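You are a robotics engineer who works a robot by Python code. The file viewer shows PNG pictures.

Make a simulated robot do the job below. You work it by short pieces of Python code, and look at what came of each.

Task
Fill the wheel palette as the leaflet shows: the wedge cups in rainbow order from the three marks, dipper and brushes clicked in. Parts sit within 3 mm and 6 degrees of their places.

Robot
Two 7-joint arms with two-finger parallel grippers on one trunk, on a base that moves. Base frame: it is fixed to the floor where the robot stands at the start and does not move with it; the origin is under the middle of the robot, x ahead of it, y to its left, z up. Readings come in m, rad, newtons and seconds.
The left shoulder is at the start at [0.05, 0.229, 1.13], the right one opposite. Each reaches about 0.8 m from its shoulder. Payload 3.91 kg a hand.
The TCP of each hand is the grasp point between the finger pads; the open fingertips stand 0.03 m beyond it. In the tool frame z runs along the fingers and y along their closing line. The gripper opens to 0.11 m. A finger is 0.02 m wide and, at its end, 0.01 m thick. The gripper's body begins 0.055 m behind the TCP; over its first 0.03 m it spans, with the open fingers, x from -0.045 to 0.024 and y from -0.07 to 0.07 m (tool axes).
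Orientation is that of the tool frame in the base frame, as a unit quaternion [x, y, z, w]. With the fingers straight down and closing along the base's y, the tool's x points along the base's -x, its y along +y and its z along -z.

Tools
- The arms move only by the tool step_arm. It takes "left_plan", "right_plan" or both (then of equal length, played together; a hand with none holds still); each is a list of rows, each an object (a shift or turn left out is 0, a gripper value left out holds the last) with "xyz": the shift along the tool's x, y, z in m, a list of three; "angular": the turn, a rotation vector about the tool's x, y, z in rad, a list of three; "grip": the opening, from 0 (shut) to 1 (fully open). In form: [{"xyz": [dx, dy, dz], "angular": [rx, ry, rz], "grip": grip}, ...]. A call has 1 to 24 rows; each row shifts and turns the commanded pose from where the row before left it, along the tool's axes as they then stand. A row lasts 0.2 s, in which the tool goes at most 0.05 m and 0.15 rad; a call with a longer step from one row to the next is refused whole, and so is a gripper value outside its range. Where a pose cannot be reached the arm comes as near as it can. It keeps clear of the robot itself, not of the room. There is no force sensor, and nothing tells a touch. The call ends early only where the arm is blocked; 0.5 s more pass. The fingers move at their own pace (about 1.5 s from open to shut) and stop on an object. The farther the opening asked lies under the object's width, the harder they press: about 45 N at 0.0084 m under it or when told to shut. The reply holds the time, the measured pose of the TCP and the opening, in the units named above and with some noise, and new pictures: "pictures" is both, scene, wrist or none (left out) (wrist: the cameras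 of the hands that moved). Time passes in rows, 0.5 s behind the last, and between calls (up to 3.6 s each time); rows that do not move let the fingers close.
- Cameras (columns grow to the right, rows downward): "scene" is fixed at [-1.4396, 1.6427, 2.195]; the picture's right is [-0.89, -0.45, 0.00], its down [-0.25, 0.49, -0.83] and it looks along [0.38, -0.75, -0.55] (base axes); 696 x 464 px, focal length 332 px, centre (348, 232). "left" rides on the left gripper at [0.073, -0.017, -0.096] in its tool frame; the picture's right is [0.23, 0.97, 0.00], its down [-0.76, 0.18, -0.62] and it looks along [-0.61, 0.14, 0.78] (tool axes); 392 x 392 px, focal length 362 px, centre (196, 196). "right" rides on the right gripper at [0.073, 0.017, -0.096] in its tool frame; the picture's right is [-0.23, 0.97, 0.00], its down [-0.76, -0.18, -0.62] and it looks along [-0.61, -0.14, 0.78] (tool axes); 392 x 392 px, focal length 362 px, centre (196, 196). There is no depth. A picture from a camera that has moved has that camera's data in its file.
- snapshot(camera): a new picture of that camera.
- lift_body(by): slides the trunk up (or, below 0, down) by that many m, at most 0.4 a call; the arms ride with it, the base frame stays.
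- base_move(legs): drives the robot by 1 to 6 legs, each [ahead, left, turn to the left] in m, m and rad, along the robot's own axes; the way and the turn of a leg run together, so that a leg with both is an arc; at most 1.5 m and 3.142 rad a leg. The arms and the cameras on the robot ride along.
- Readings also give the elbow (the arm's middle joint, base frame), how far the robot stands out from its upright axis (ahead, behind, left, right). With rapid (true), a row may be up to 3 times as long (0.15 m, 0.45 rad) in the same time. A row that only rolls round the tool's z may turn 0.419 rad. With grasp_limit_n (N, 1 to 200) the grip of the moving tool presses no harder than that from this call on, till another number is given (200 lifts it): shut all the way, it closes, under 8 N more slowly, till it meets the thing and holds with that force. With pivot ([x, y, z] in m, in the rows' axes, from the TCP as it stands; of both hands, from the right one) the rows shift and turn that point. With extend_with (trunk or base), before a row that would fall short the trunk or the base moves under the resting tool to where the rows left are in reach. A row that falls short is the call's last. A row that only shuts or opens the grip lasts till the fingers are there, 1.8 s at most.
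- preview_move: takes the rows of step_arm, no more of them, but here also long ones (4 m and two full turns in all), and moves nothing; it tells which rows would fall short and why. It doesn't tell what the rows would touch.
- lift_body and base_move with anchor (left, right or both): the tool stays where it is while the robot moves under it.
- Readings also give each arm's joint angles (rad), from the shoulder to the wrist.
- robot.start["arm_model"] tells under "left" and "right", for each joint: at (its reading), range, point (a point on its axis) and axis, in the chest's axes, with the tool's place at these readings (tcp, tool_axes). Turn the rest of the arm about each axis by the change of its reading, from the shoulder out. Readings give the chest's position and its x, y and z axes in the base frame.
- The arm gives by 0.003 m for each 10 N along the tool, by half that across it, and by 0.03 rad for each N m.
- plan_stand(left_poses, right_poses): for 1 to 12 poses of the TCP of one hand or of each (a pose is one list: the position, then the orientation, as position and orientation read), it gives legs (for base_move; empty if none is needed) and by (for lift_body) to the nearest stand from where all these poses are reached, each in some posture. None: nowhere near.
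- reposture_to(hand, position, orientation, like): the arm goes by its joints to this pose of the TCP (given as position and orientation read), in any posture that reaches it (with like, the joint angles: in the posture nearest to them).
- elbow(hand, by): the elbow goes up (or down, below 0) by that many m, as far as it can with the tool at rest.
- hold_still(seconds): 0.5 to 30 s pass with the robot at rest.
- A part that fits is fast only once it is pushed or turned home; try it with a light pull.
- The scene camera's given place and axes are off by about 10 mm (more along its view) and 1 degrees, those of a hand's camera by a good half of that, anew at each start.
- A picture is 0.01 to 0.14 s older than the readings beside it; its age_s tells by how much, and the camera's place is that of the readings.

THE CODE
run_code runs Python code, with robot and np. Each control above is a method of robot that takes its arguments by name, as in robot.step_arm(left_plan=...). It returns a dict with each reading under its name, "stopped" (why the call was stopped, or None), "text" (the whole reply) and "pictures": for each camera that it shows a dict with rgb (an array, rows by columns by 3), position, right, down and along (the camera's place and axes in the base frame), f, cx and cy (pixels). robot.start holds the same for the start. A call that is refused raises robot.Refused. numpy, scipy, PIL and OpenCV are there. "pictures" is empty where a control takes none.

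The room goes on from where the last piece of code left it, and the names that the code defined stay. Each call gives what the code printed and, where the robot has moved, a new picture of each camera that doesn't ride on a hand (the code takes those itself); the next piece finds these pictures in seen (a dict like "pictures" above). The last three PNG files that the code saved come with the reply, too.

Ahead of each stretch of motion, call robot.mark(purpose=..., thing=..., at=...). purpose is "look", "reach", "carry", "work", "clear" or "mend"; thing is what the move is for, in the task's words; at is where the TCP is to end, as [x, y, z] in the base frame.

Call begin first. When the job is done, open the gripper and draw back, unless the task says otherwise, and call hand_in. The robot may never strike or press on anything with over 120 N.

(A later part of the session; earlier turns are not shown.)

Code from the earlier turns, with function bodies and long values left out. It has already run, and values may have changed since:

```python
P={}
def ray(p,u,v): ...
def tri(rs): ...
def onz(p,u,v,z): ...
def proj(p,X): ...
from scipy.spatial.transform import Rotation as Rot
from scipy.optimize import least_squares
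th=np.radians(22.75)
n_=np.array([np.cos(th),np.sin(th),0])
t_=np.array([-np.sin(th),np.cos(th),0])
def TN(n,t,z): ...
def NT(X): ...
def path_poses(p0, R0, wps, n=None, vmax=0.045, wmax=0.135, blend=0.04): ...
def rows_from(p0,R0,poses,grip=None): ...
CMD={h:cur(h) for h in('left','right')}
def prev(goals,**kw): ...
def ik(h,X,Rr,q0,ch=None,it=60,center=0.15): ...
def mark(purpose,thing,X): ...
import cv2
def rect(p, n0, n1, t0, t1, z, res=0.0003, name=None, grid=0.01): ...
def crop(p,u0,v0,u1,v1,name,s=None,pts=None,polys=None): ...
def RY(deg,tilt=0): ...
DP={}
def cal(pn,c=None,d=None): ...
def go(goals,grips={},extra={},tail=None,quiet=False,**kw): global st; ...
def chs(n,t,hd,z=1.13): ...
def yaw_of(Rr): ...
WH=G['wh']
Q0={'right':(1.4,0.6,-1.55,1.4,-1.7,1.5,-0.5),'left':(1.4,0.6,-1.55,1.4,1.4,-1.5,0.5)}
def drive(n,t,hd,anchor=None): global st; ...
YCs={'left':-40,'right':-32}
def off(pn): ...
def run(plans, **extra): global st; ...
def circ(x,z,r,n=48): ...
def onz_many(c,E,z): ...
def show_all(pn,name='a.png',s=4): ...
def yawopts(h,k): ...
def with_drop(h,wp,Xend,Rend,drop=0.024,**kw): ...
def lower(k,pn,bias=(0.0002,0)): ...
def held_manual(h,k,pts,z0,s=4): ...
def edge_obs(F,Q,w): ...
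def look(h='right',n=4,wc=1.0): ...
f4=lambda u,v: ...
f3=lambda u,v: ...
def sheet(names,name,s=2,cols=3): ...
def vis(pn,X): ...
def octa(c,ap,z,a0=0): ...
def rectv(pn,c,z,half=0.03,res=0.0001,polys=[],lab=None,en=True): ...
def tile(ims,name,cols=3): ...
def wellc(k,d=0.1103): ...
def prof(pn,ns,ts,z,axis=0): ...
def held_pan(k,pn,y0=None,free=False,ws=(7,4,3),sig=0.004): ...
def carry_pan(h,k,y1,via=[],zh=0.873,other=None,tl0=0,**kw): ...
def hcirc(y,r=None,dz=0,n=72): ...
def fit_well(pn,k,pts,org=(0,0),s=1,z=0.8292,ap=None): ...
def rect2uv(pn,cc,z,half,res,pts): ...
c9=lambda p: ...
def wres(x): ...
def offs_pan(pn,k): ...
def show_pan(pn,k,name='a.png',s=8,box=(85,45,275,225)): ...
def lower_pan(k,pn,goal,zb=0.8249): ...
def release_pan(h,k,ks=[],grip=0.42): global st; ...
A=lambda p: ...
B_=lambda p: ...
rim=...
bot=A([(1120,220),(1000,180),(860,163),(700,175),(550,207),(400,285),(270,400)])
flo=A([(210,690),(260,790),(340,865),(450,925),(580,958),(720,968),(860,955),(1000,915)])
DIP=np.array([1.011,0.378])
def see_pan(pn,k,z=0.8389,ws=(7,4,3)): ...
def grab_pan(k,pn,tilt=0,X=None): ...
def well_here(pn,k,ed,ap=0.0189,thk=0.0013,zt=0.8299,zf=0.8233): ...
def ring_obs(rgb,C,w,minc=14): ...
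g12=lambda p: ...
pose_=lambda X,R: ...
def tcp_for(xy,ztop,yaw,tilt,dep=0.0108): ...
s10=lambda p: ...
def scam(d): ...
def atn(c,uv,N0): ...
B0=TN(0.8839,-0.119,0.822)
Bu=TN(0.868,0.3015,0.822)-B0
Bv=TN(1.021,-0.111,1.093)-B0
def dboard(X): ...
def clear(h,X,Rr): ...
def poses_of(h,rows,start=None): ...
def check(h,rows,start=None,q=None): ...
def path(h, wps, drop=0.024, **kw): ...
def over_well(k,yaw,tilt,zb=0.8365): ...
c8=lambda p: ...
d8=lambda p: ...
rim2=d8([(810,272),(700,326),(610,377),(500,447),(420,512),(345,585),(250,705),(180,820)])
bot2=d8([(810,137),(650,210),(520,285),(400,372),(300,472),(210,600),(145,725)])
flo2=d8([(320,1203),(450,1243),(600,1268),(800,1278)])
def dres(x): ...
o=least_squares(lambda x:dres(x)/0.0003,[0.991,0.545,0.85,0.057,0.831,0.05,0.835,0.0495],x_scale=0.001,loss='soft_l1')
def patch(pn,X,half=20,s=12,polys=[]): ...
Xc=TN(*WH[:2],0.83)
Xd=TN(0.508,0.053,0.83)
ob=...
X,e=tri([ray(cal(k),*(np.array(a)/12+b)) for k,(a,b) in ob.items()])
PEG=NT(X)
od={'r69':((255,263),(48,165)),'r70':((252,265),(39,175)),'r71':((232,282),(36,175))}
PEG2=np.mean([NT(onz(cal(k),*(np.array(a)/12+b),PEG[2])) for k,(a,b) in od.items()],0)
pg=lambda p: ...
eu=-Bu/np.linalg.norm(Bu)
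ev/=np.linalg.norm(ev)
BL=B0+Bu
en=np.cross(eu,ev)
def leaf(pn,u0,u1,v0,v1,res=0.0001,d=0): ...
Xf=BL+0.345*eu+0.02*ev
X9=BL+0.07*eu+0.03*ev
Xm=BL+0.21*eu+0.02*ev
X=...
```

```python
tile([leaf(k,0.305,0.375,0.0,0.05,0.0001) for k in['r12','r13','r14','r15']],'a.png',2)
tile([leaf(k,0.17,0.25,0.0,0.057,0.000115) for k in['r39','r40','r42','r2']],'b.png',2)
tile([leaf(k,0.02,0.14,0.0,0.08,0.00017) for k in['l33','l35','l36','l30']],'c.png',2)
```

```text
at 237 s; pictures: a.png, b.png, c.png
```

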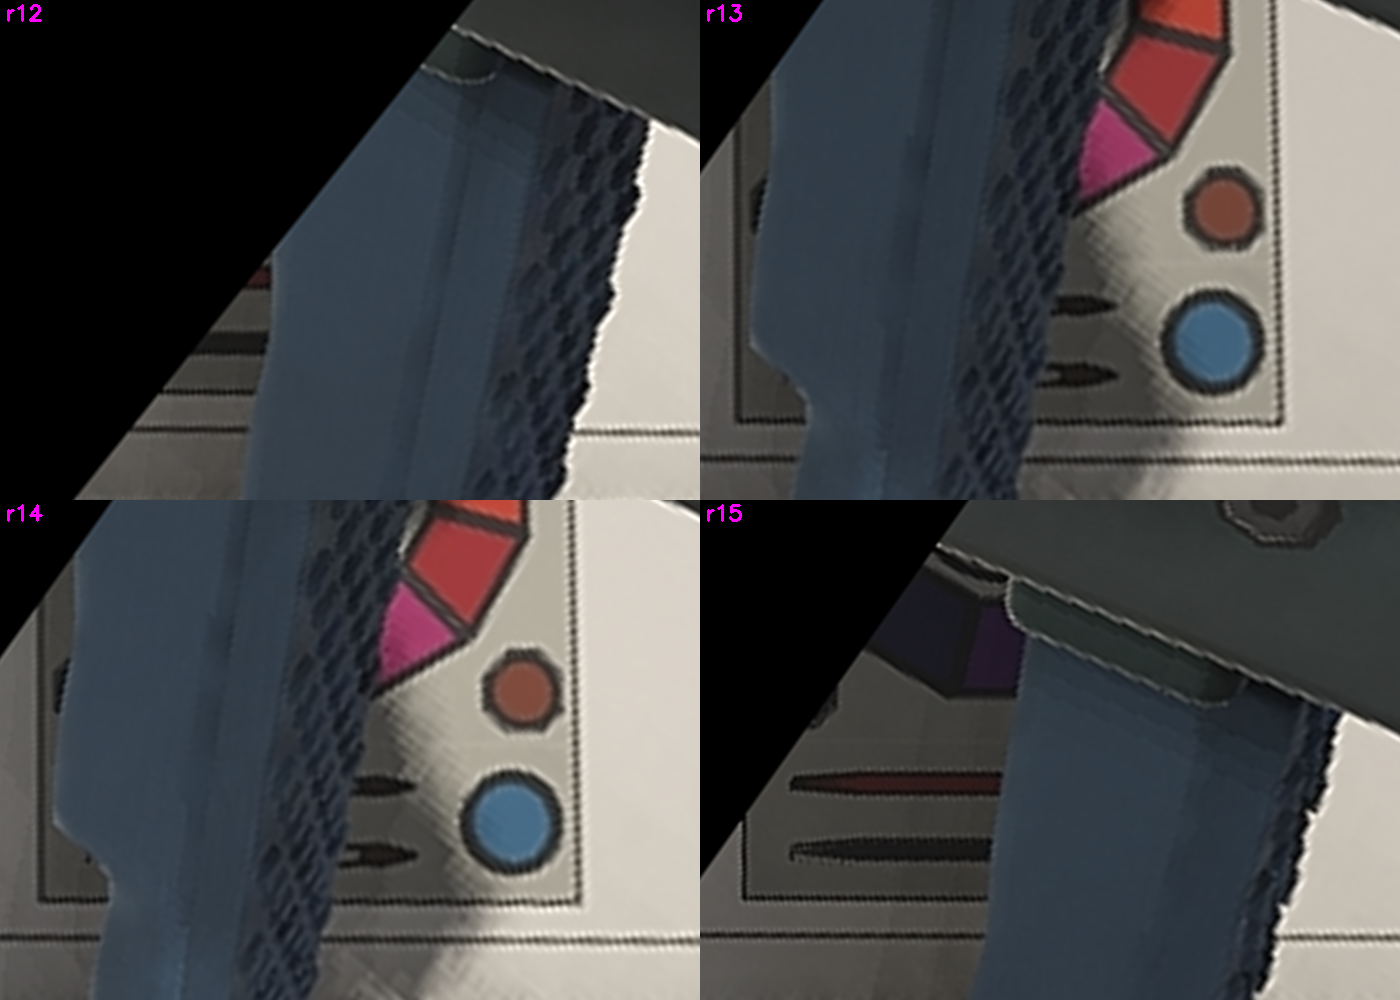

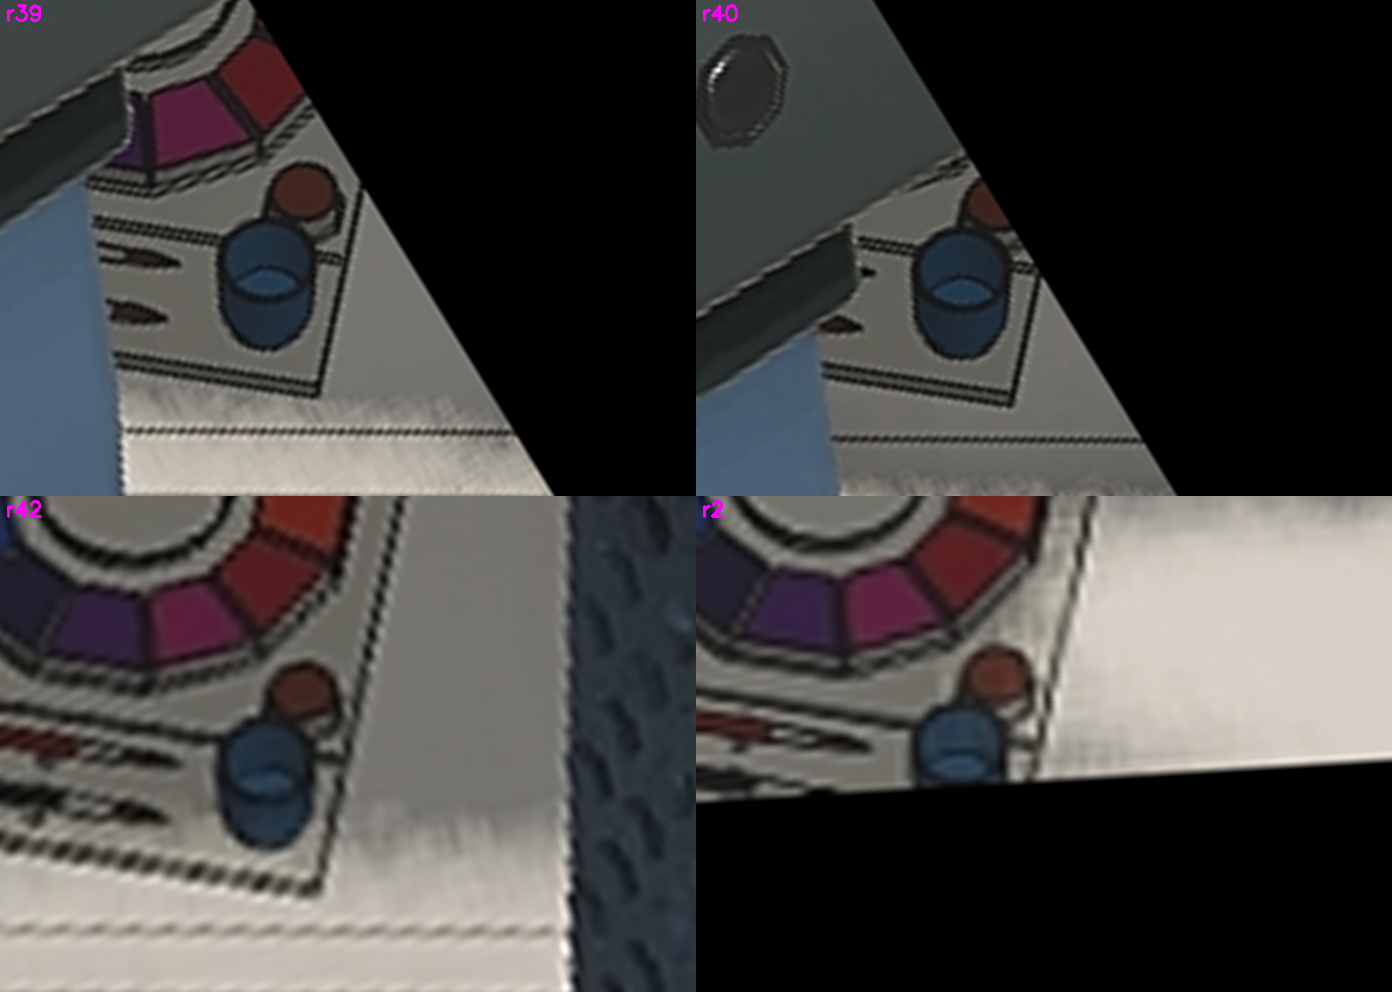

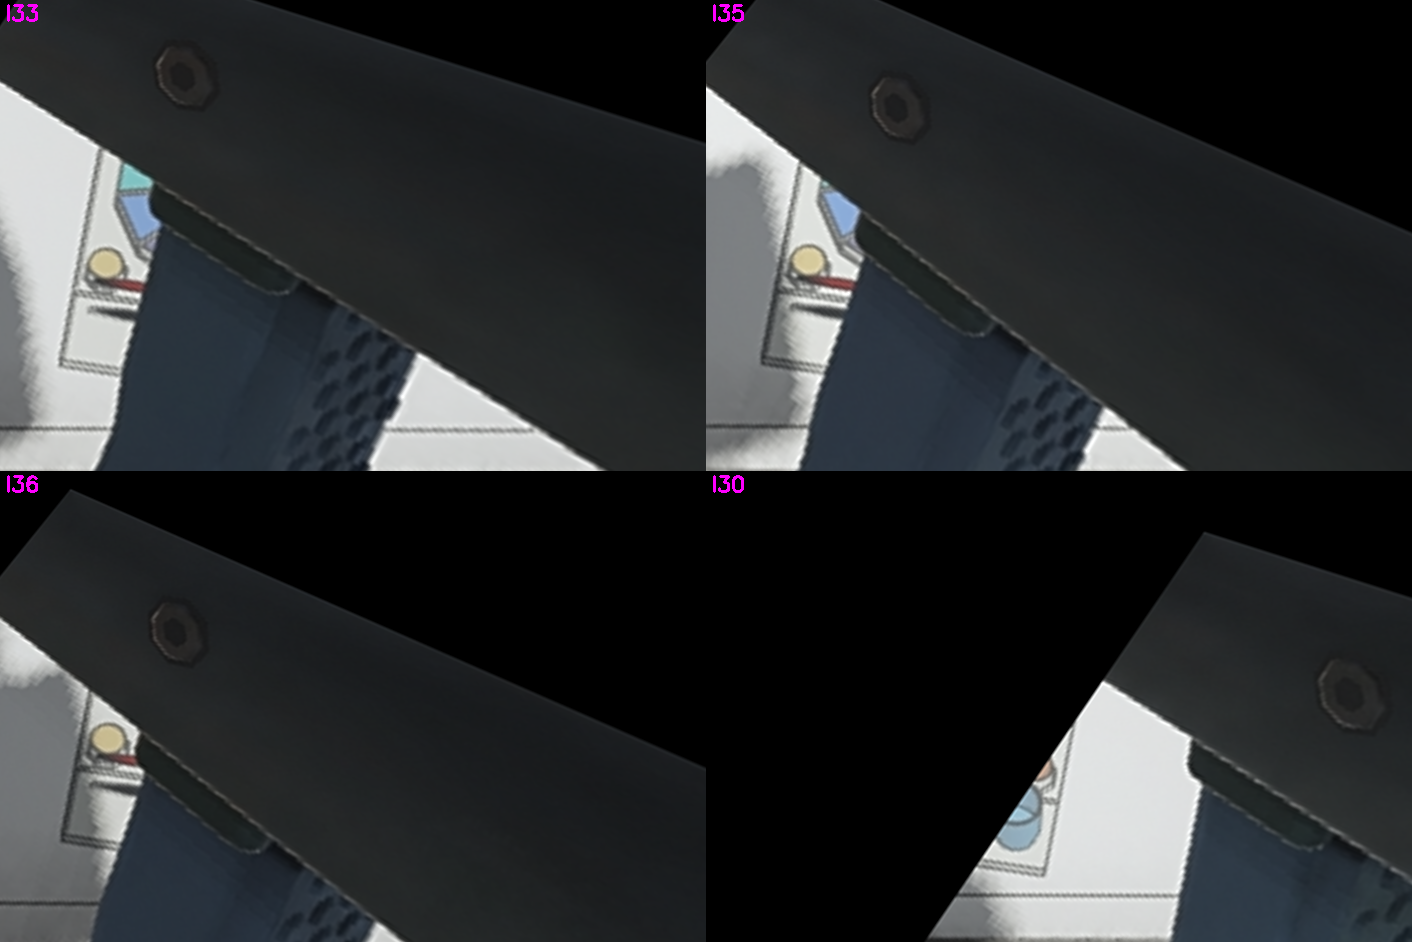

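```python
DISH=o.x[:2].copy();DZ,DR=0.8516,0.0564;FL=16.
def RD(phi,fl=FL): return RY(phi-90)*Rot.from_rotvec([-np.radians(fl),0,0])
def dish_tcp(cxy,ztop,phi,dep=0.0105,fl=FL):
    u=TN(np.cos(np.radians(phi)),np.sin(np.radians(phi)),0);rimp=TN(*cxy,ztop)-u*(DR-0.001);Rr=RD(phi,fl)
    return rimp+Rr.apply([0,0,dep-0.03])
def marg(h,X,Rr,ch):
    s=1 if h=='left' else -1
    sh=ch[0]+ch[1]@[0.05,0.229*s,0];d=NT(X-sh);b=np.degrees(np.arctan2(d[1],d[0]));y=yaw_of(Rr)
    q0=np.array(Q0[h]);hd=np.degrees(np.arctan2(ch[1][1,0],ch[1][0,0])-th);q0[1]=np.clip(0.6+s*np.radians(b-hd),-0.3,2.3)
    q0[6]=np.clip(np.radians(y-(b-40)) if h=='left' else -np.radians(y-(b+40))-np.pi,-2.9,2.9)
    q,e,mg,pts=ik(h,X,Rr,q0,ch,it=50);mg[3]=min(mg[3],q[3]-0.35);return '%.2f(%.1f,%.1f)'%(mg.min() if e<0.002 else -1,q[3],q[6])
for (n,t,hd) in [(0.262,0.2,-11),(0.213,0.25,-35),(0.213,0.28,-45),(0.213,0.31,-50),(0.213,0.33,-58)]:
    ch=chs(n,t,hd);o_=[]
    o_.append('dish '+marg('left',dish_tcp(DISH,DZ,15),RD(15),ch));o_.append('ctr '+marg('left',dish_tcp(WH[:2],DZ+0.003,-15),RD(-15),ch))
    for yw,tl in[(-40,10),(-40,18),(-30,26)]:o_.append('dip%d '%tl+marg('left',TN(DIP[0]-0.012*np.sin(np.radians(tl)),DIP[1],0.87),RY(yw,tl),ch))
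    o_.append('peg '+marg('left',TN(0.5085,0.06,0.875),RY(-90,18),ch))
    o_.append('brR '+marg('right',TN(0.625,-0.142,0.86),RY(-8.5),ch));o_.append('clip '+marg('right',TN(0.528,0.197,0.86),RY(-90),ch)+marg('right',TN(0.489,0.197,0.86),RY(-90),ch))
    print(n,t,hd,' | '.join(o_))
for yw,tl in[(-40,10),(-40,18),(-50,18),(-60,15),(-30,26)]:print(yw,tl,clear('left',TN(DIP[0]-0.005,DIP[1],0.87),RY(yw,tl)),clear('left',TN(DIP[0]-0.005,DIP[1],0.92),RY(yw,tl)))
```

```text
0.262 0.2 -11 dish 0.75(1.1,-0.9) | ctr 0.38(2.1,0.1) | dip10 -1.00(0.3,-0.5) | dip18 -0.22(0.1,-0.7) | dip26 0.36(0.7,-0.2) | peg 0.43(2.1,0.6) | brR 0.59(1.9,-2.3) | clip 0.47(2.0,0.2)0.38(2.1,0.4)
0.213 0.25 -35 dish 0.85(1.3,-0.8) | ctr 0.28(2.2,0.2) | dip10 0.11(0.5,-0.5) | dip18 0.40(0.7,-0.4) | dip26 0.64(1.0,-0.0) | peg 0.36(2.2,0.7) | brR 0.25(1.1,-2.8) | clip 0.22(1.6,-0.3)0.26(1.8,-0.2)
0.213 0.28 -45 dish 0.87(1.4,-0.7) | ctr 0.22(2.3,0.3) | dip10 0.44(0.8,-0.3) | dip18 0.62(1.0,-0.2) | dip26 0.82(1.2,0.1) | peg 0.32(2.2,0.8) | brR -1.00(0.7,-3.0) | clip 0.14(1.6,-0.5)0.20(1.7,-0.4)
0.213 0.31 -50 dish 0.78(1.5,-0.7) | ctr 0.23(2.3,0.4) | dip10 0.54(0.9,-0.2) | dip18 0.70(1.1,-0.2) | dip26 0.88(1.2,0.1) | peg 0.35(2.2,0.9) | brR -1.00(0.3,-3.0) | clip 0.13(1.5,-0.6)0.20(1.7,-0.5)
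0.213 0.33 -58 dish 0.60(1.5,-0.7) | ctr 0.18(2.3,0.4) | dip10 0.65(1.0,-0.2) | dip18 0.79(1.1,-0.1) | dip26 0.91(1.3,0.2) | peg 0.30(2.2,0.9) | brR -1.00(0.3,-3.0) | clip 0.03(1.4,-0.8)0.12(1.6,-0.7)
-40 10 (np.float64(0.010149912352916146), np.float64(0.06957840847177299)) (np.float64(0.0055542921015372575), np.float64(0.06957840847177299))
-40 18 (np.float64(0.013429236232697442), np.float64(0.07649701013613353)) (np.float64(0.007462850136483794), np.float64(0.07649701013613353))
-50 18 (np.float64(0.018042560621154145), np.float64(0.07103719112465723)) (np.float64(0.009949853279281362), np.float64(0.07103719112465723))
-60 15 (np.float64(0.020594092961606313), np.float64(0.06606443775004656)) (np.float64(0.012167585036387433), np.float64(0.06606443775004656))
-30 26 (np.float64(0.015225454249230299), np.float64(0.0922964418046317)) (np.float64(0.008593778436826087), np.float64(0.0922964418046317))
at 237 s; pictures: none, as the robot has not moved
```

```python
print('plate corner',NT(onz(cal('r72'),450/4,155/4,0.8237)),NT(onz(cal('r72'),0.5,1085/4,0.8237)))
print('left plate',NT(onz(cal('l12'),125/9,150+250/9,0.8237)),NT(onz(cal('l12'),1075/9,150+995/9,0.8237)))
def onboard(c,u,v):
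    o_,d=ray(c,u,v);return NT(o_+d*((BL-o_)@en)/(d@en))
print('left edge',onboard(cal('l12'),92/9,150+250/9),onboard(cal('l12'),155/9,150+1035/9),'top right',onboard(cal('r2'),70/1.4,403/1.4),onboard(cal('r2'),43/1.4,1))
Xd_=lambda yw,tl:TN(DIP[0]-0.012*np.sin(np.radians(tl))*np.cos(np.radians(yw)),DIP[1]-0.012*np.sin(np.radians(tl))*np.sin(np.radians(yw)),0.872)
for yw,tl in[(-50,25),(-60,25),(-60,30),(-70,25),(-70,30),(-80,25),(-90,20),(135,-22),(120,-25)]:
    print(yw,tl,np.round(clear('left',Xd_(yw,tl),RY(yw,tl)),3),[marg('left',Xd_(yw,tl),RY(yw,tl),chs(*s)) for s in[(0.213,0.27,-35),(0.213,0.27,-42),(0.213,0.3,-50),(0.213,0.33,-60)]])
for s in[(0.213,0.27,-35),(0.213,0.25,-40),(0.213,0.27,-42),(0.213,0.3,-50),(0.213,0.33,-60)]:
    ch=chs(*s);print(s,'R',marg('right',TN(0.625,-0.142,0.86),RY(-8.5),ch),marg('right',TN(0.625,-0.142,0.86),RY(-188.5),ch),marg('right',TN(0.528,0.197,0.86),RY(-270),ch),'L',marg('left',TN(0.625,-0.142,0.86),RY(-8.5),ch),marg('left',TN(0.528,0.197,0.86),RY(-90),ch),marg('left',TN(0.489,0.197,0.86),RY(-90),ch))
```

```text
plate corner [ 1.0723 -0.113   0.8237] [ 0.9248 -0.1183  0.8237]
left plate [0.8706 0.3029 0.8237] [1.0451 0.3097 0.8237]
left edge [0.869  0.2994 0.8238] [0.9105 0.3083 0.9064] top right [ 1.0165 -0.0994  1.0851] [ 0.9007 -0.1152  0.8555]
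-50 25 [0.028 0.075] ['0.45(0.8,-0.6)', '0.60(1.0,-0.5)', '0.73(1.1,-0.5)', '0.83(1.2,-0.4)']
-60 25 [0.034 0.07 ] ['0.31(0.7,-0.8)', '0.49(0.8,-0.8)', '0.64(1.0,-0.7)', '0.75(1.1,-0.7)']
-60 30 [0.037 0.073] ['0.38(0.7,-0.9)', '0.54(0.9,-0.8)', '0.68(1.0,-0.8)', '0.71(1.1,-0.8)']
-70 25 [0.039 0.066] ['0.10(0.5,-1.1)', '0.35(0.7,-1.0)', '0.52(0.9,-1.0)', '0.64(1.0,-1.0)']
-70 30 [0.044 0.069] ['0.16(0.5,-1.1)', '0.38(0.7,-1.1)', '0.54(0.9,-1.1)', '0.58(1.0,-1.1)']
-80 25 [0.048 0.066] ['-1.00(0.2,-1.4)', '0.14(0.5,-1.3)', '0.38(0.7,-1.2)', '0.52(0.9,-1.2)']
-90 20 [0.053 0.067] ['-1.00(0.3,-1.5)', '-1.00(0.1,-1.6)', '0.21(0.6,-1.4)', '0.40(0.8,-1.4)']
135 -22 [0.033 0.072] ['0.29(0.8,2.7)', '0.25(1.0,2.8)', '0.18(1.1,2.8)', '0.16(1.2,2.8)']
120 -25 [0.046 0.079] ['0.31(0.7,2.3)', '0.49(0.8,2.3)', '0.59(1.0,2.4)', '0.59(1.1,2.4)']
(0.213, 0.27, -35) R 0.19(1.1,-2.8) -1.00(1.1,-3.0) -1.00(1.7,-3.0) L -1.00(0.2,1.1) 0.21(2.3,0.6) 0.14(2.4,0.8)
(0.213, 0.25, -40) R 0.17(1.0,-2.8) -1.00(1.0,-3.0) -1.00(1.6,-3.0) L 0.28(0.7,1.4) 0.08(2.4,0.7) 0.01(2.5,0.9)
(0.213, 0.27, -42) R 0.06(0.8,-2.9) -1.00(0.8,-3.0) -1.00(1.6,-3.0) L 0.21(0.6,1.3) 0.11(2.4,0.7) 0.05(2.5,0.9)
(0.213, 0.3, -50) R -1.00(0.2,-3.0) -1.00(0.2,-0.2) -1.00(1.5,-3.0) L 0.27(0.6,1.4) 0.09(2.4,0.8) 0.04(2.5,1.0)
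(0.213, 0.33, -60) R -1.00(0.3,-3.0) -1.00(0.0,-0.3) -1.00(1.4,-3.0) L 0.42(0.8,1.5) 0.04(2.5,0.9) -1.00(2.5,1.1)
at 237 s; pictures: none, as the robot has not moved
```

```python
X0=CMD['right'][0];Xr=TN(0.72,0.06,0.97);mark('clear','grey round pan',Xr)
gl={'right':[(X0+[0,0,0.035]-0.004*t_,CMD['right'][1]),(Xr,RY(-60,-5))]};prev(gl)
go(gl,wmax=0.142);YCs['right']=-60
pgr=look('right',n=6);show_all(pgr,'a.png')
mark('reach','mixing dish',dish_tcp(DISH,DZ,15))
drive(0.213,0.255,-35)
YCs['left']=yaw_of(CMD['left'][1]);YCs['right']=yaw_of(CMD['right'][1])
pr2=look('right',n=4,wc=0);pn=look('left',n=6,wc=0);ptr2=pn;show_all(pn,'b.png')
```

```text
9 rows
every row is in reach
right NT [0.7222 0.0603 0.9703] err [1.918 1.136 0.3  ] rot err [-0.1  -0.01  0.24] w 0.0467 j [1.314, 0.942, -1.138, 1.735, -1.644, 1.738, -0.483] elb [ 0.723  -0.2466  1.0863]
t 238.8 stopped None chest z 1.1301
r77 pic [ 1.4  0.7 -0.1] [-0.21  0.02  0.23] read [2.2 0.3 0.3] [-0.1   0.03  0.24]
stopped None base [0.2105 0.2549 0.    ] -34.7 t 242.8
left [0.5521 0.2134 0.9705] -108
right [ 0.4509 -0.2367  0.9681] -144
r78 pic [-0.9 -1.6  2.6] [-0.05  0.2  -0.04] read [0. 0. 0.] [0. 0. 0.]
l44 pic [-2.  -1.5 -0.5] [ 0.   -0.04  0.17] read [0. 0. 0.] [0. 0. 0.]
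at 243 s; pictures: scene, a.png, b.png
```

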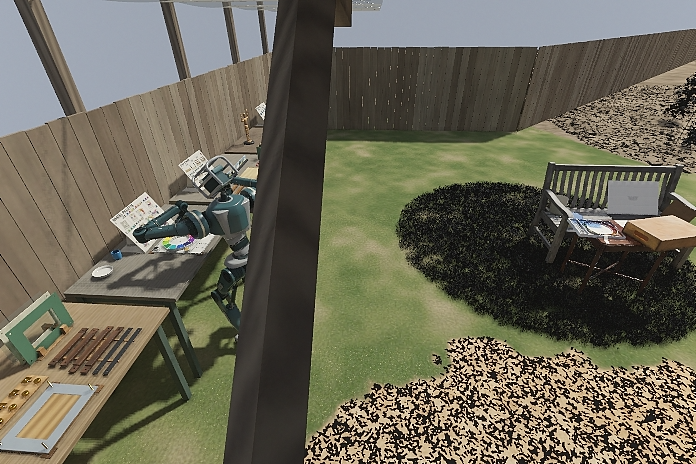

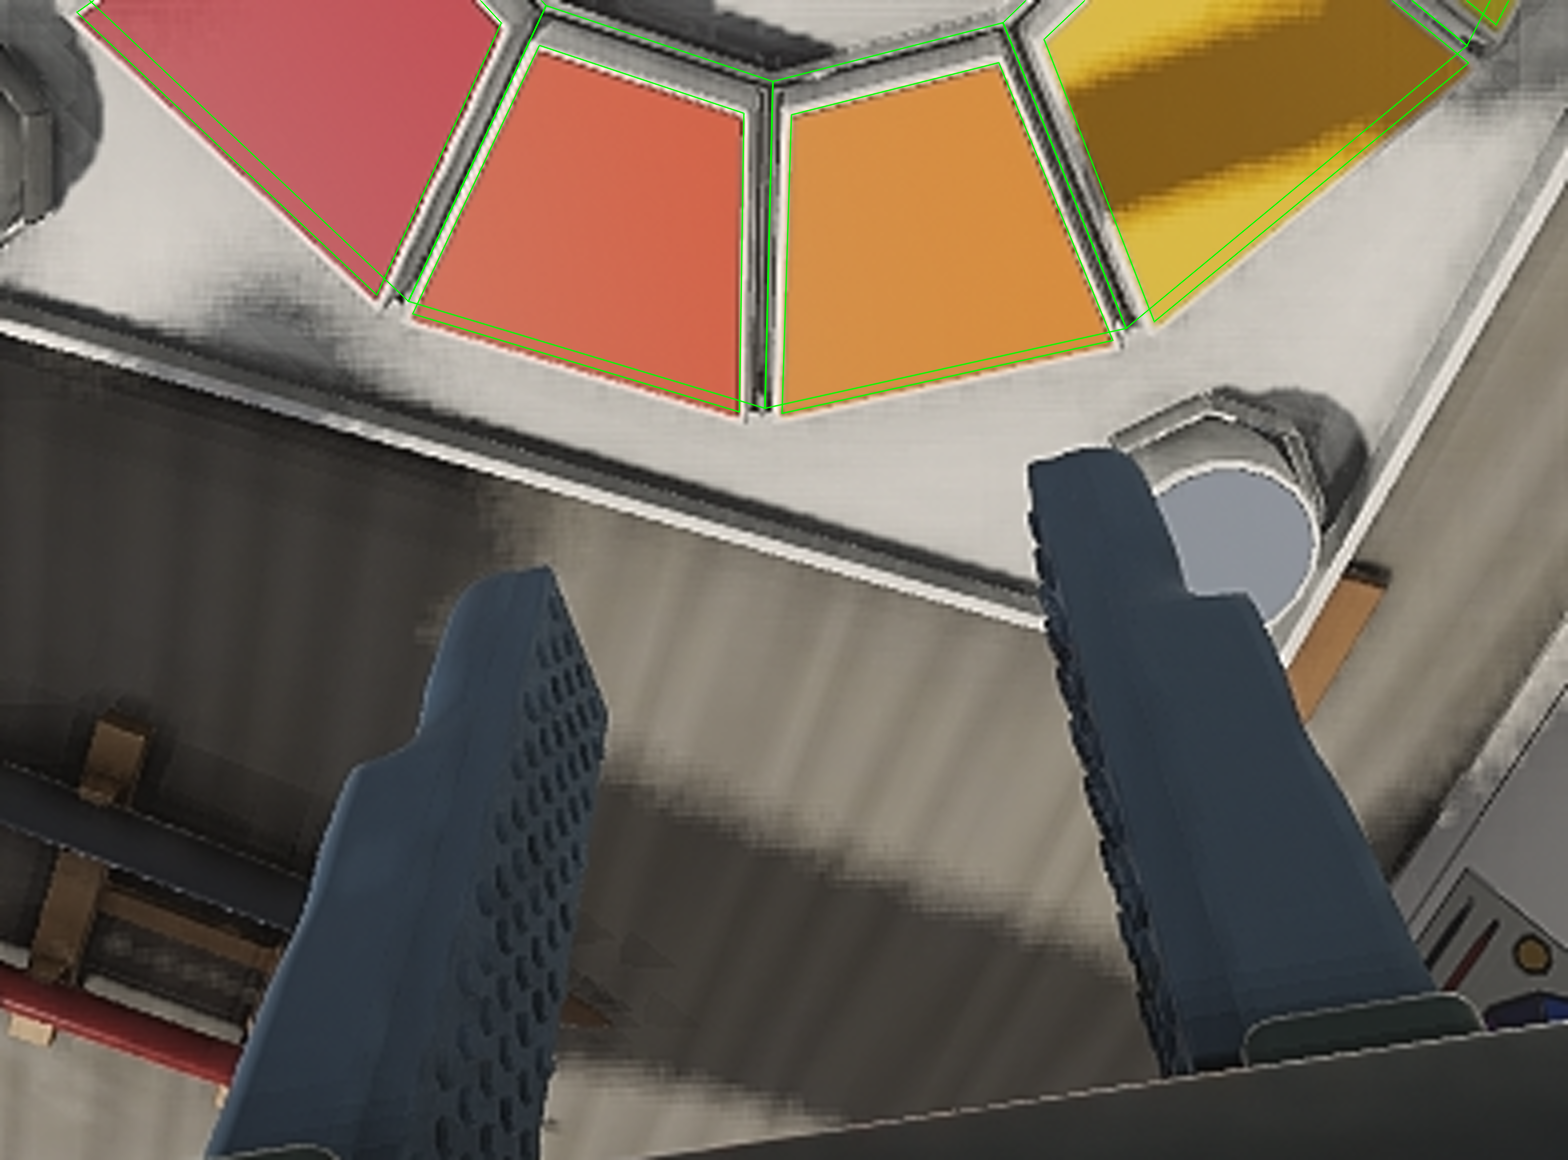

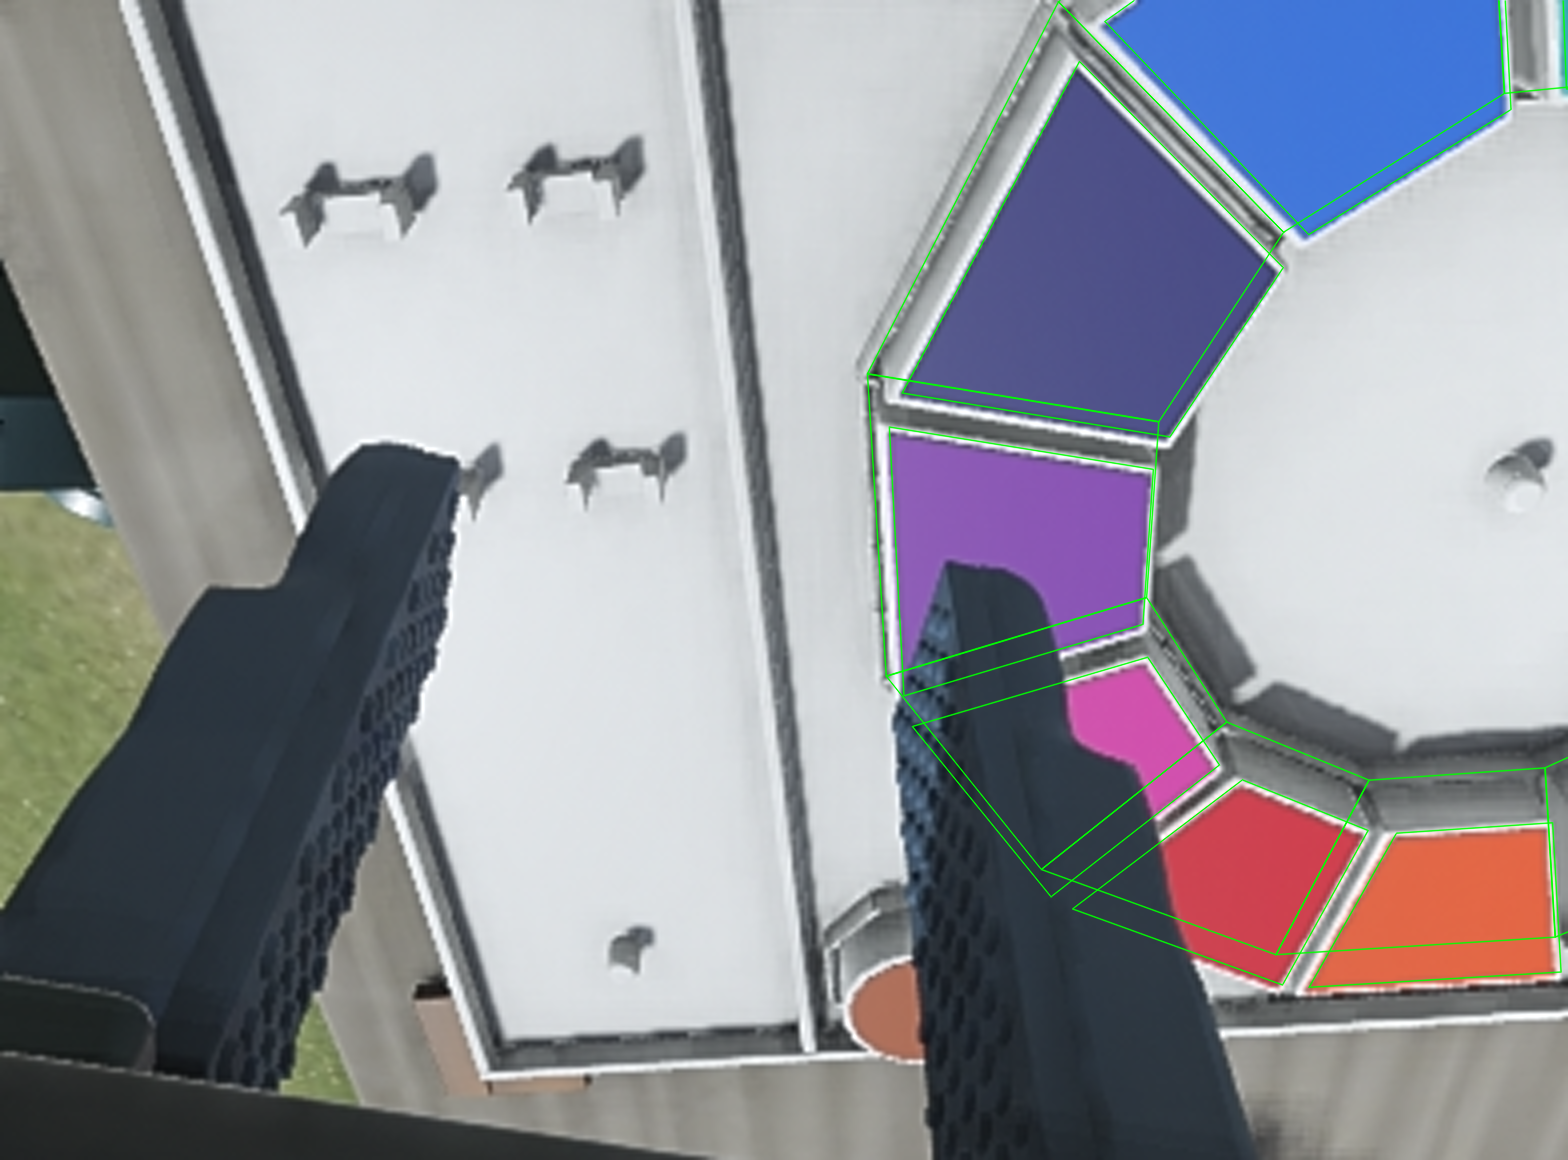

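```python
PHI=18;Xg=dish_tcp(DISH,DZ,PHI);Rg=RD(PHI);Xh=Xg+Rg.apply([0,0,-0.028]);print(NT(Xg),NT(Xh))
def pathW(h,W,drop=0.024,**kw):
    rows=with_drop(h,W[:-1],*W[-1],drop=drop,wmax=0.142,**kw) if drop else rows_from(*CMD[h],path_poses(*CMD[h],W,wmax=0.142,**kw))
    check(h,rows);t=robot.preview_move(**{h+'_plan':rows if len(rows)<=24 else rows_from(*CMD[h],W)})['text'];print(t);return rows,W[-1],'every row' in t
rows,end,ok=pathW('left',[(TN(0.75,0.44,0.955),RD(0,8)),(Xh+Rg.apply([0,0,-0.03])-0.01*n_,Rg),(Xh,Rg)],drop=0)
assert ok
rows[1]['grip']=0.28
mark('reach','mixing dish',Xg);run({'left':(rows,end)});YCs['left']=PHI-90
pn=look('left',n=6);pdh=pn;c=cal(pn)
crop(c,0,0,392,300,'a.png',4,polys=[proj(c,circ(DISH,DZ,DR,96)),proj(c,circ(DISH,0.836,0.0498,96))]);crop(c,130,0,392,290,'b.png',5)
```

```text
[0.9318 0.5273 0.8703] [0.9245 0.5249 0.8973]
rows 13 leaflet 0.148 fence 0.160 forearm 0.179 joint margin 0.11 q [ 1.3   1.44 -1.41  1.33  1.35 -1.26 -0.72]
every row is in reach
left NT [0.9255 0.5253 0.899 ] err [0.8353 0.7311 1.7401] rot err [ 0.13  0.11 -0.28] w 0.0312 j [1.11, 1.426, -1.201, 1.33, 1.318, -1.285, -0.726] elb [0.6035 0.6314 1.1131]
t 246.5 stopped None chest z 1.1344
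l45 pic [-1.2 -1.6  0.7] [ 0.15 -0.01 -0.18] read [1.1 0.4 1.7] [ 0.16  0.05 -0.28]
at 247 s; pictures: scene, a.png, b.png
```

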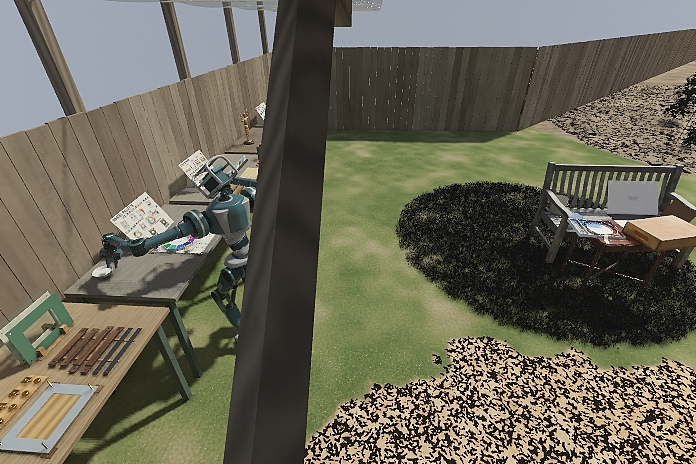

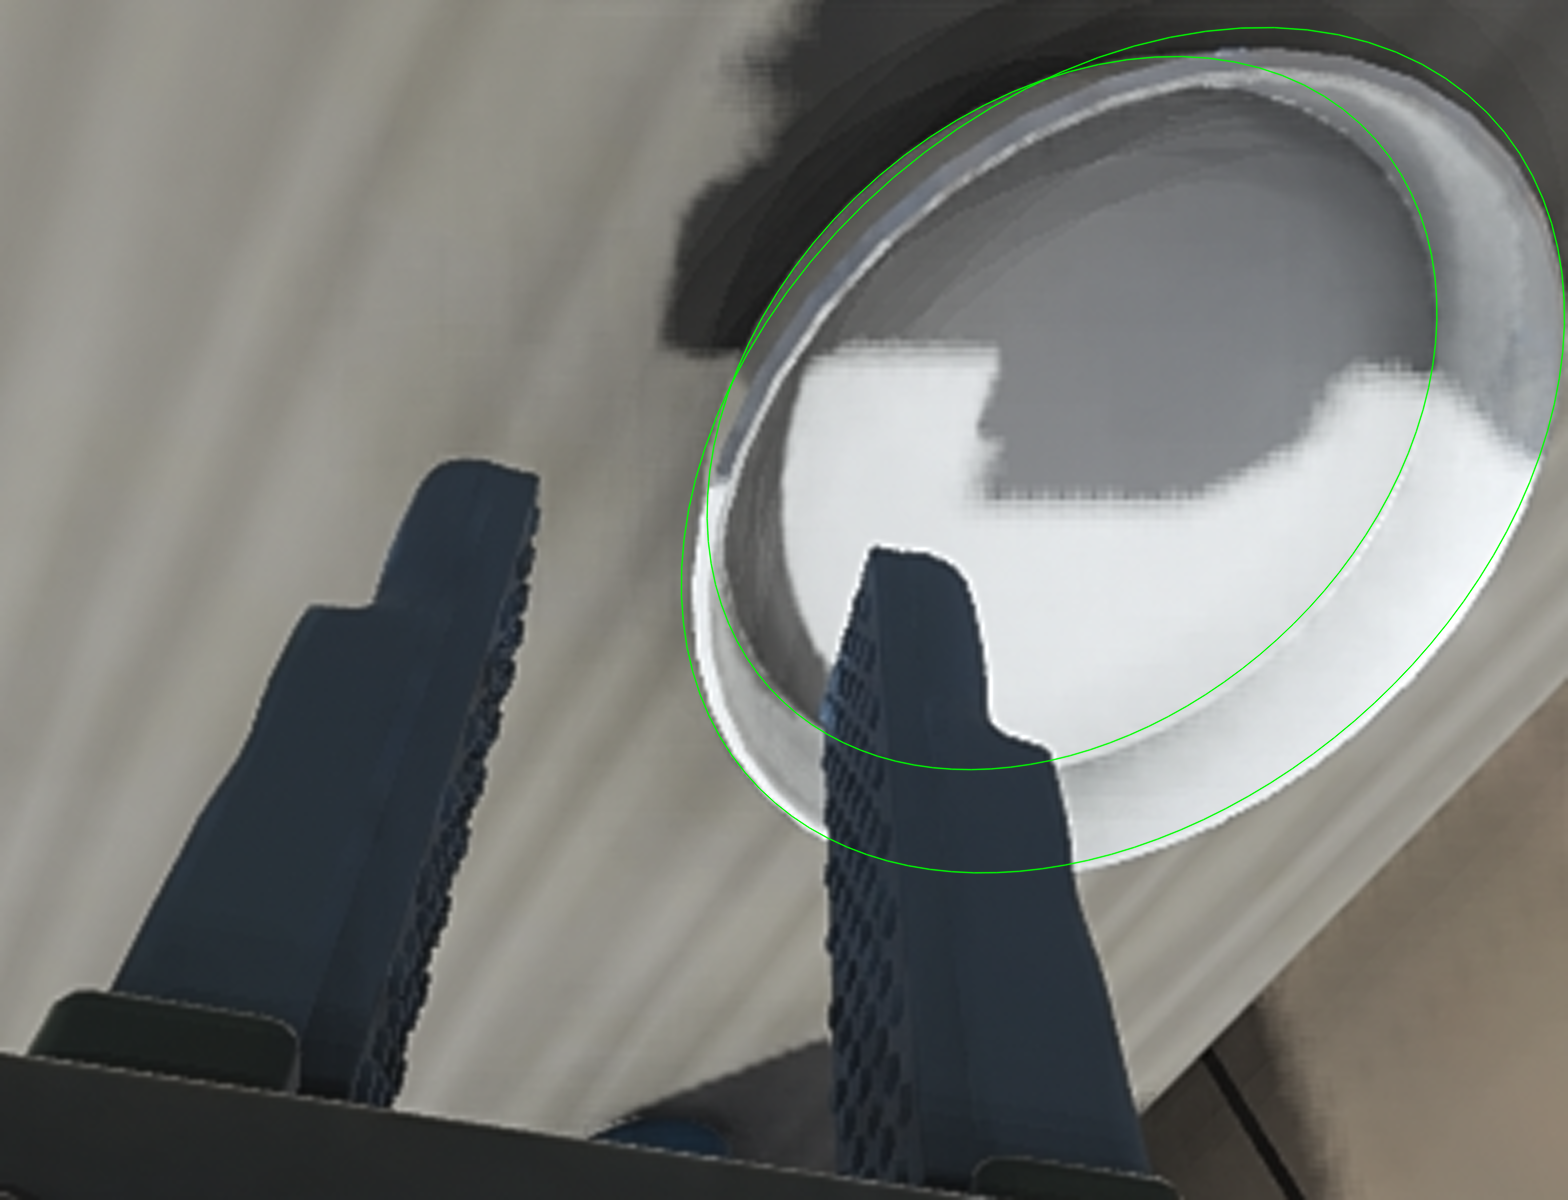

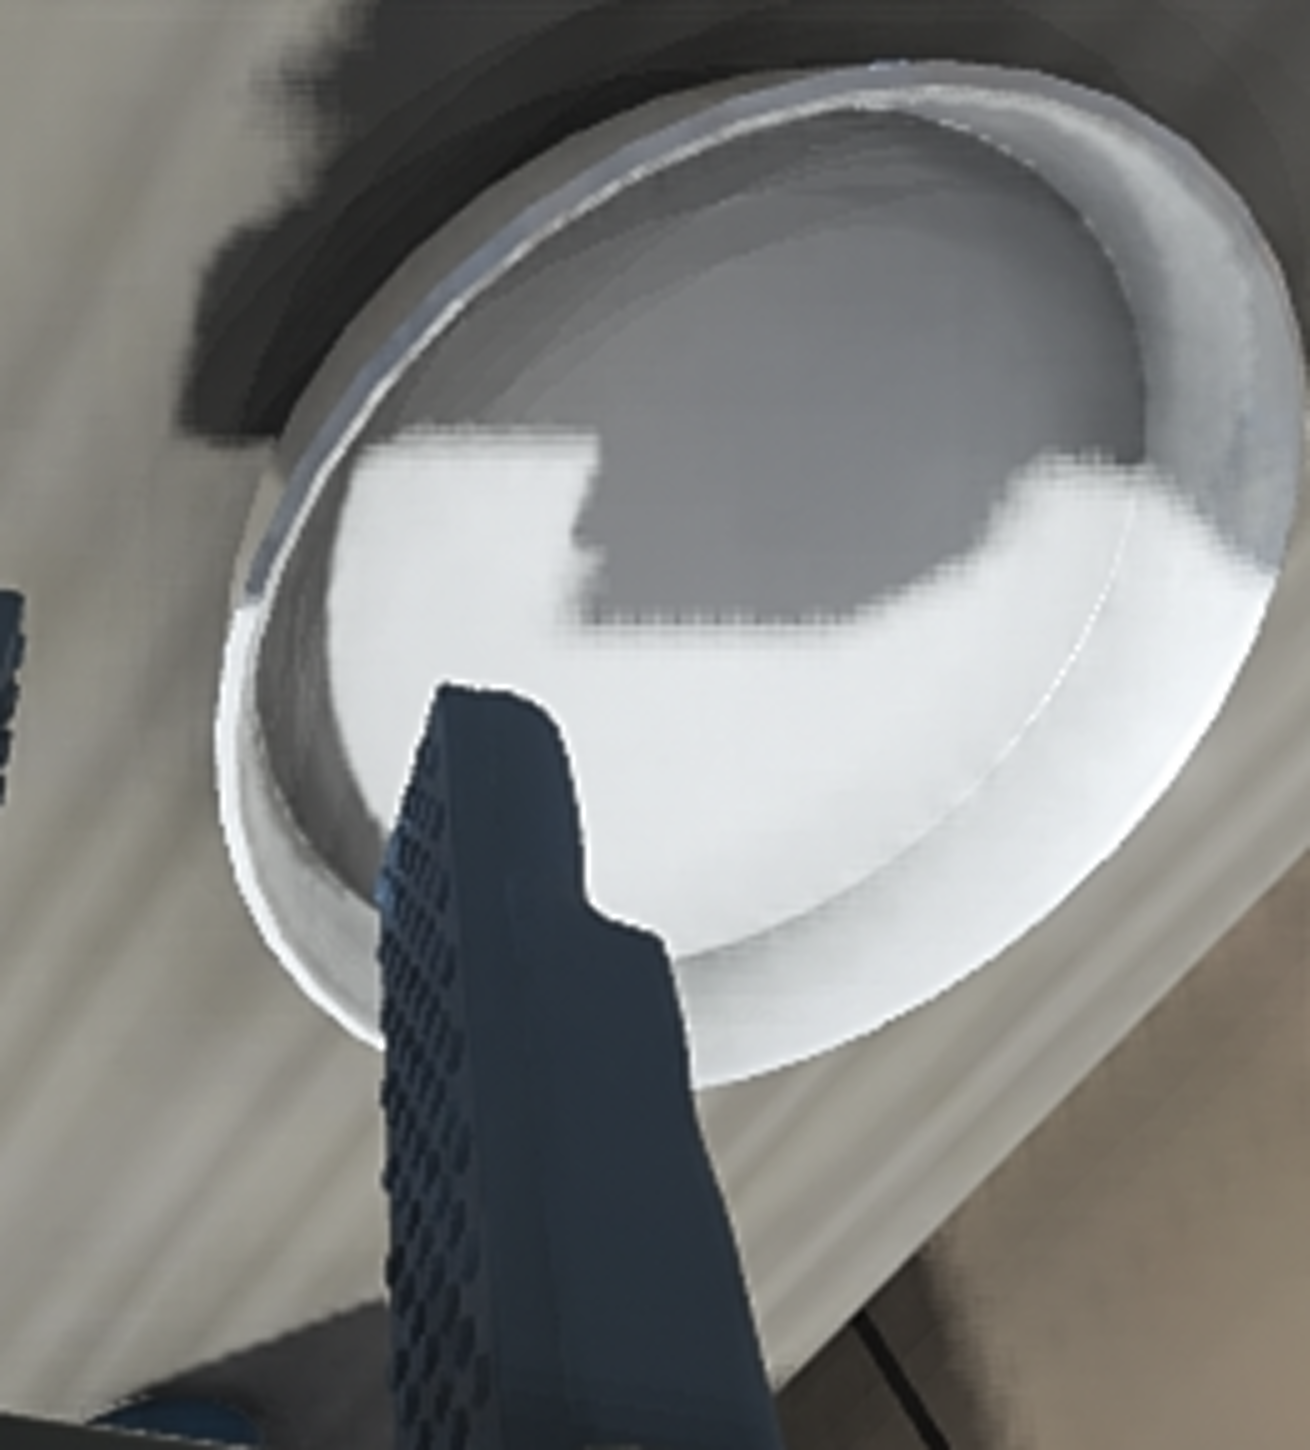

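```python
e5=lambda p:np.array(p)/5+[130,0]
rim3=e5([(900,61),(1000,68),(1100,98),(1200,168),(1270,265),(1303,370),(1298,490),(1272,585),(1210,725),(1130,835),(1020,935),(880,1027),(720,1087),(370,1043),(300,985),(245,890),(218,770),(222,690),(237,610),(290,485),(380,355),(480,250),(600,160),(740,95)])
rin3=e5([(860,92),(740,118),(620,180),(520,246),(430,332),(345,440),(280,555),(1000,92),(1100,125),(240,790),(268,890)])
flo3=e5([(940,120),(1030,168),(1100,245),(1140,350),(1143,440),(1130,520),(1090,630),(1020,735),(940,820),(800,915),(690,957),(360,897),(300,838),(262,750)])
bot3=e5([(700,86),(600,122),(500,182),(400,272),(320,372),(280,440)])
def dres(x):
    r=[];S=x[2:8].reshape(3,2)
    for j,(p_,sets) in enumerate([('l45',(rim3,bot3,flo3)),('l12',(rim,bot,flo)),('l38',(rim2,bot2,flo2))]):
        c_=dict(cal(p_));c_['position']=c_['position']+x[9+3*j:12+3*j]
        for E,(z,rr) in zip(sets,S):r+=list(np.linalg.norm(onz_many(c_,E,z)[:,:2]-x[:2],axis=1)-rr)
        if j==0:r+=list(np.linalg.norm(onz_many(c_,rin3,S[0,0])[:,:2]-x[:2],axis=1)-x[8])
    return np.array(r)
o=least_squares(lambda x:np.r_[dres(x)/0.0003,x[9:]/0.001],[0.991,0.545,0.85,0.057,0.831,0.05,0.835,0.0495,0.0545]+[0]*9,x_scale=0.001,loss='soft_l1');x=o.x;print(x[:9].round(5),(x[9:]*1000).round(1),np.abs(dres(x)).mean())
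print('flare outer',np.degrees(np.arctan2(x[3]-x[5],x[2]-x[4])),'inner',np.degrees(np.arctan2(x[8]-x[7],x[2]-x[6])))
DS=x.copy();c=dict(cal(pn));c['position']=c['position']+x[9:12]
crop(c,130,0,392,290,'b.png',5,polys=[proj(c,circ(x,z,r,96)) for z,r in[(x[2],x[3]),(x[6],x[7])]])
```

```text
[0.9909 0.5452 0.8511 0.0566 0.8334 0.0513 0.8358 0.0494 0.0546] [-1.6 -0.   0.4  0.8 -0.1  0.3  0.2  0.1 -0.8] 0.0002206780582358174
flare outer 16.607525162736323 inner 18.773988028865666
at 247 s; pictures: b.png
```

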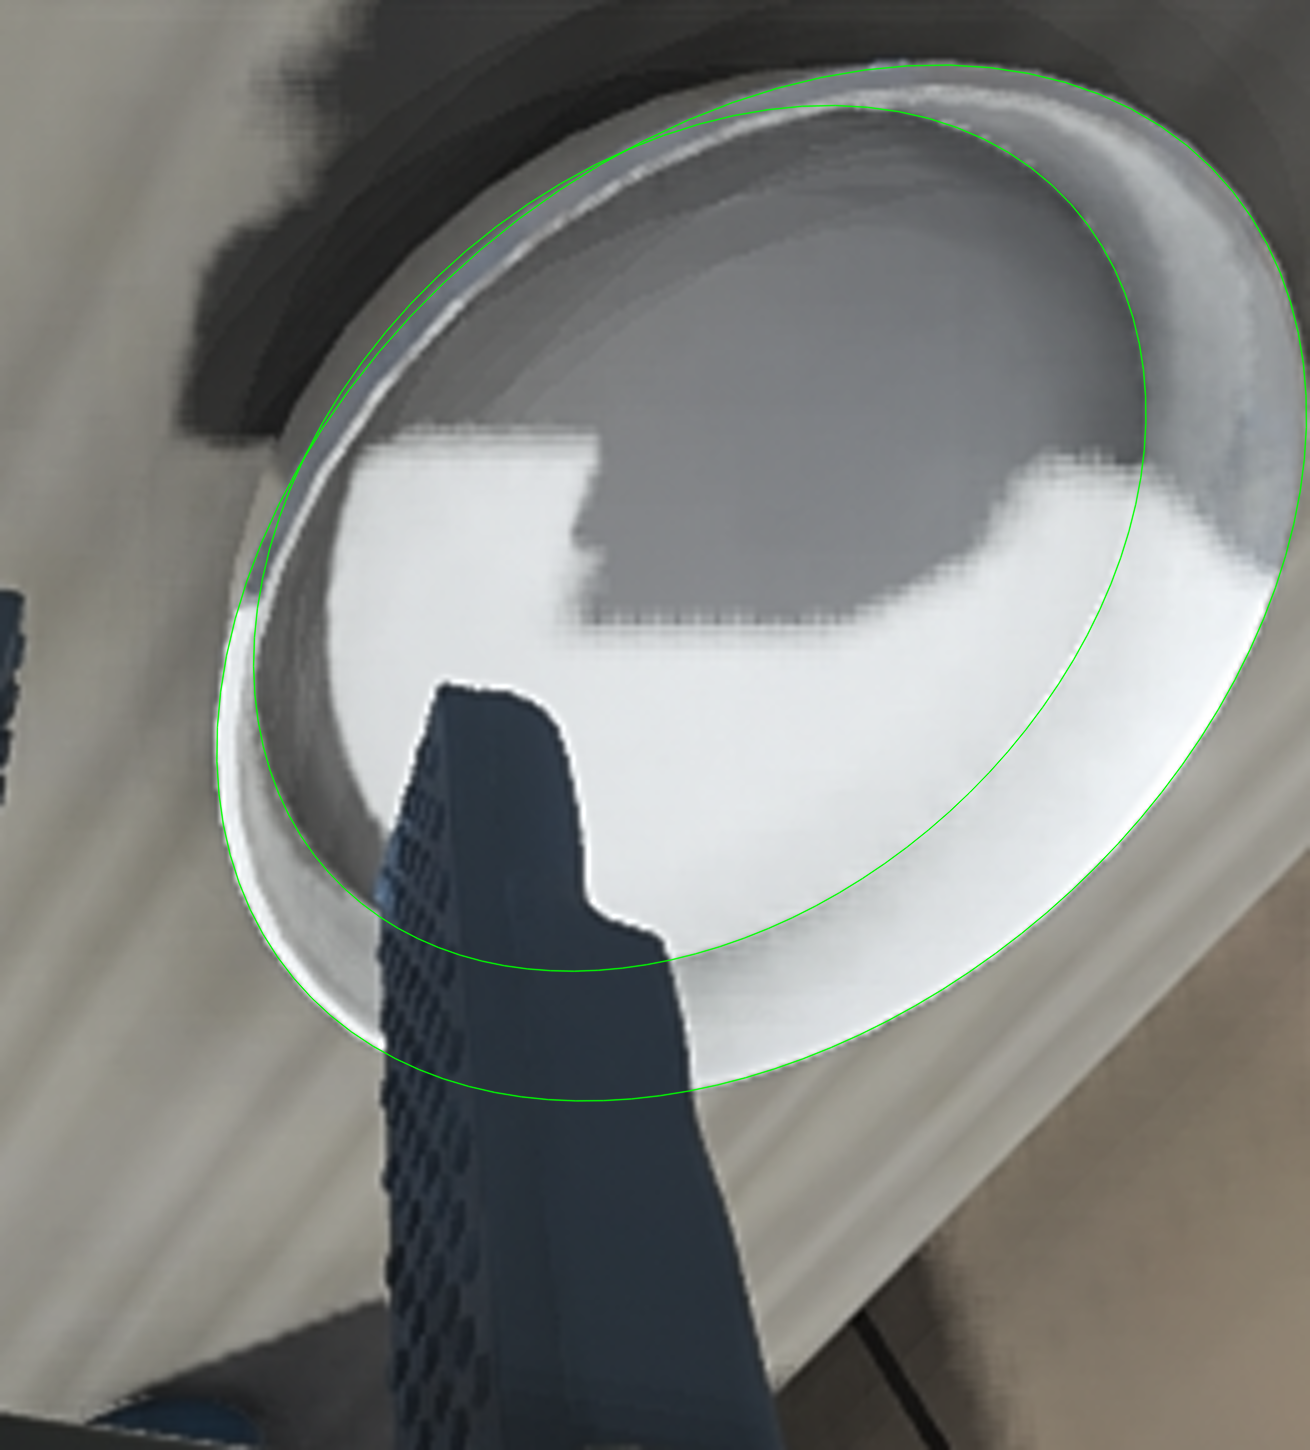

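```python
DP[pn]=np.r_[x[9:12],0,0,0];DISH=DS[:2].copy();DZ,DR=DS[2],DS[3];FL=17.
dX,dR=off(pn);Xg=dish_tcp(DISH,DZ,PHI,0.0108,17.);Rg=RD(PHI,17.)
go({'left':[(Xg+dX,dR*Rg)]},{'left':0.2},vmax=0.012,tail={'left':[{'grip':0.0}]},extra=dict(grasp_limit_n=30))
pn=look('left',n=6,wc=2);pdg=pn;c=cal(pn)
crop(c,0,0,392,300,'a.png',4,polys=[proj(c,circ(DISH,DZ,DR,96)),proj(c,circ(DISH,DS[6],DS[7],96))])
```

```text
left NT [0.9345 0.5258 0.8695] err [0.1317 0.2186 0.4019] rot err [0.  0.  0.1] w 0.0025 j [1.063, 1.384, -1.218, 1.264, 1.304, -1.197, -0.724] elb [0.6081 0.6258 1.1018]
t 248.5 stopped None chest z 1.1344
l46 pic [-1.4 -0.4  0.7] [-0.04  0.05  0.12] read [0.2 0.2 0.4] [ 0.  -0.   0.1]
at 249 s; pictures: scene, a.png
```

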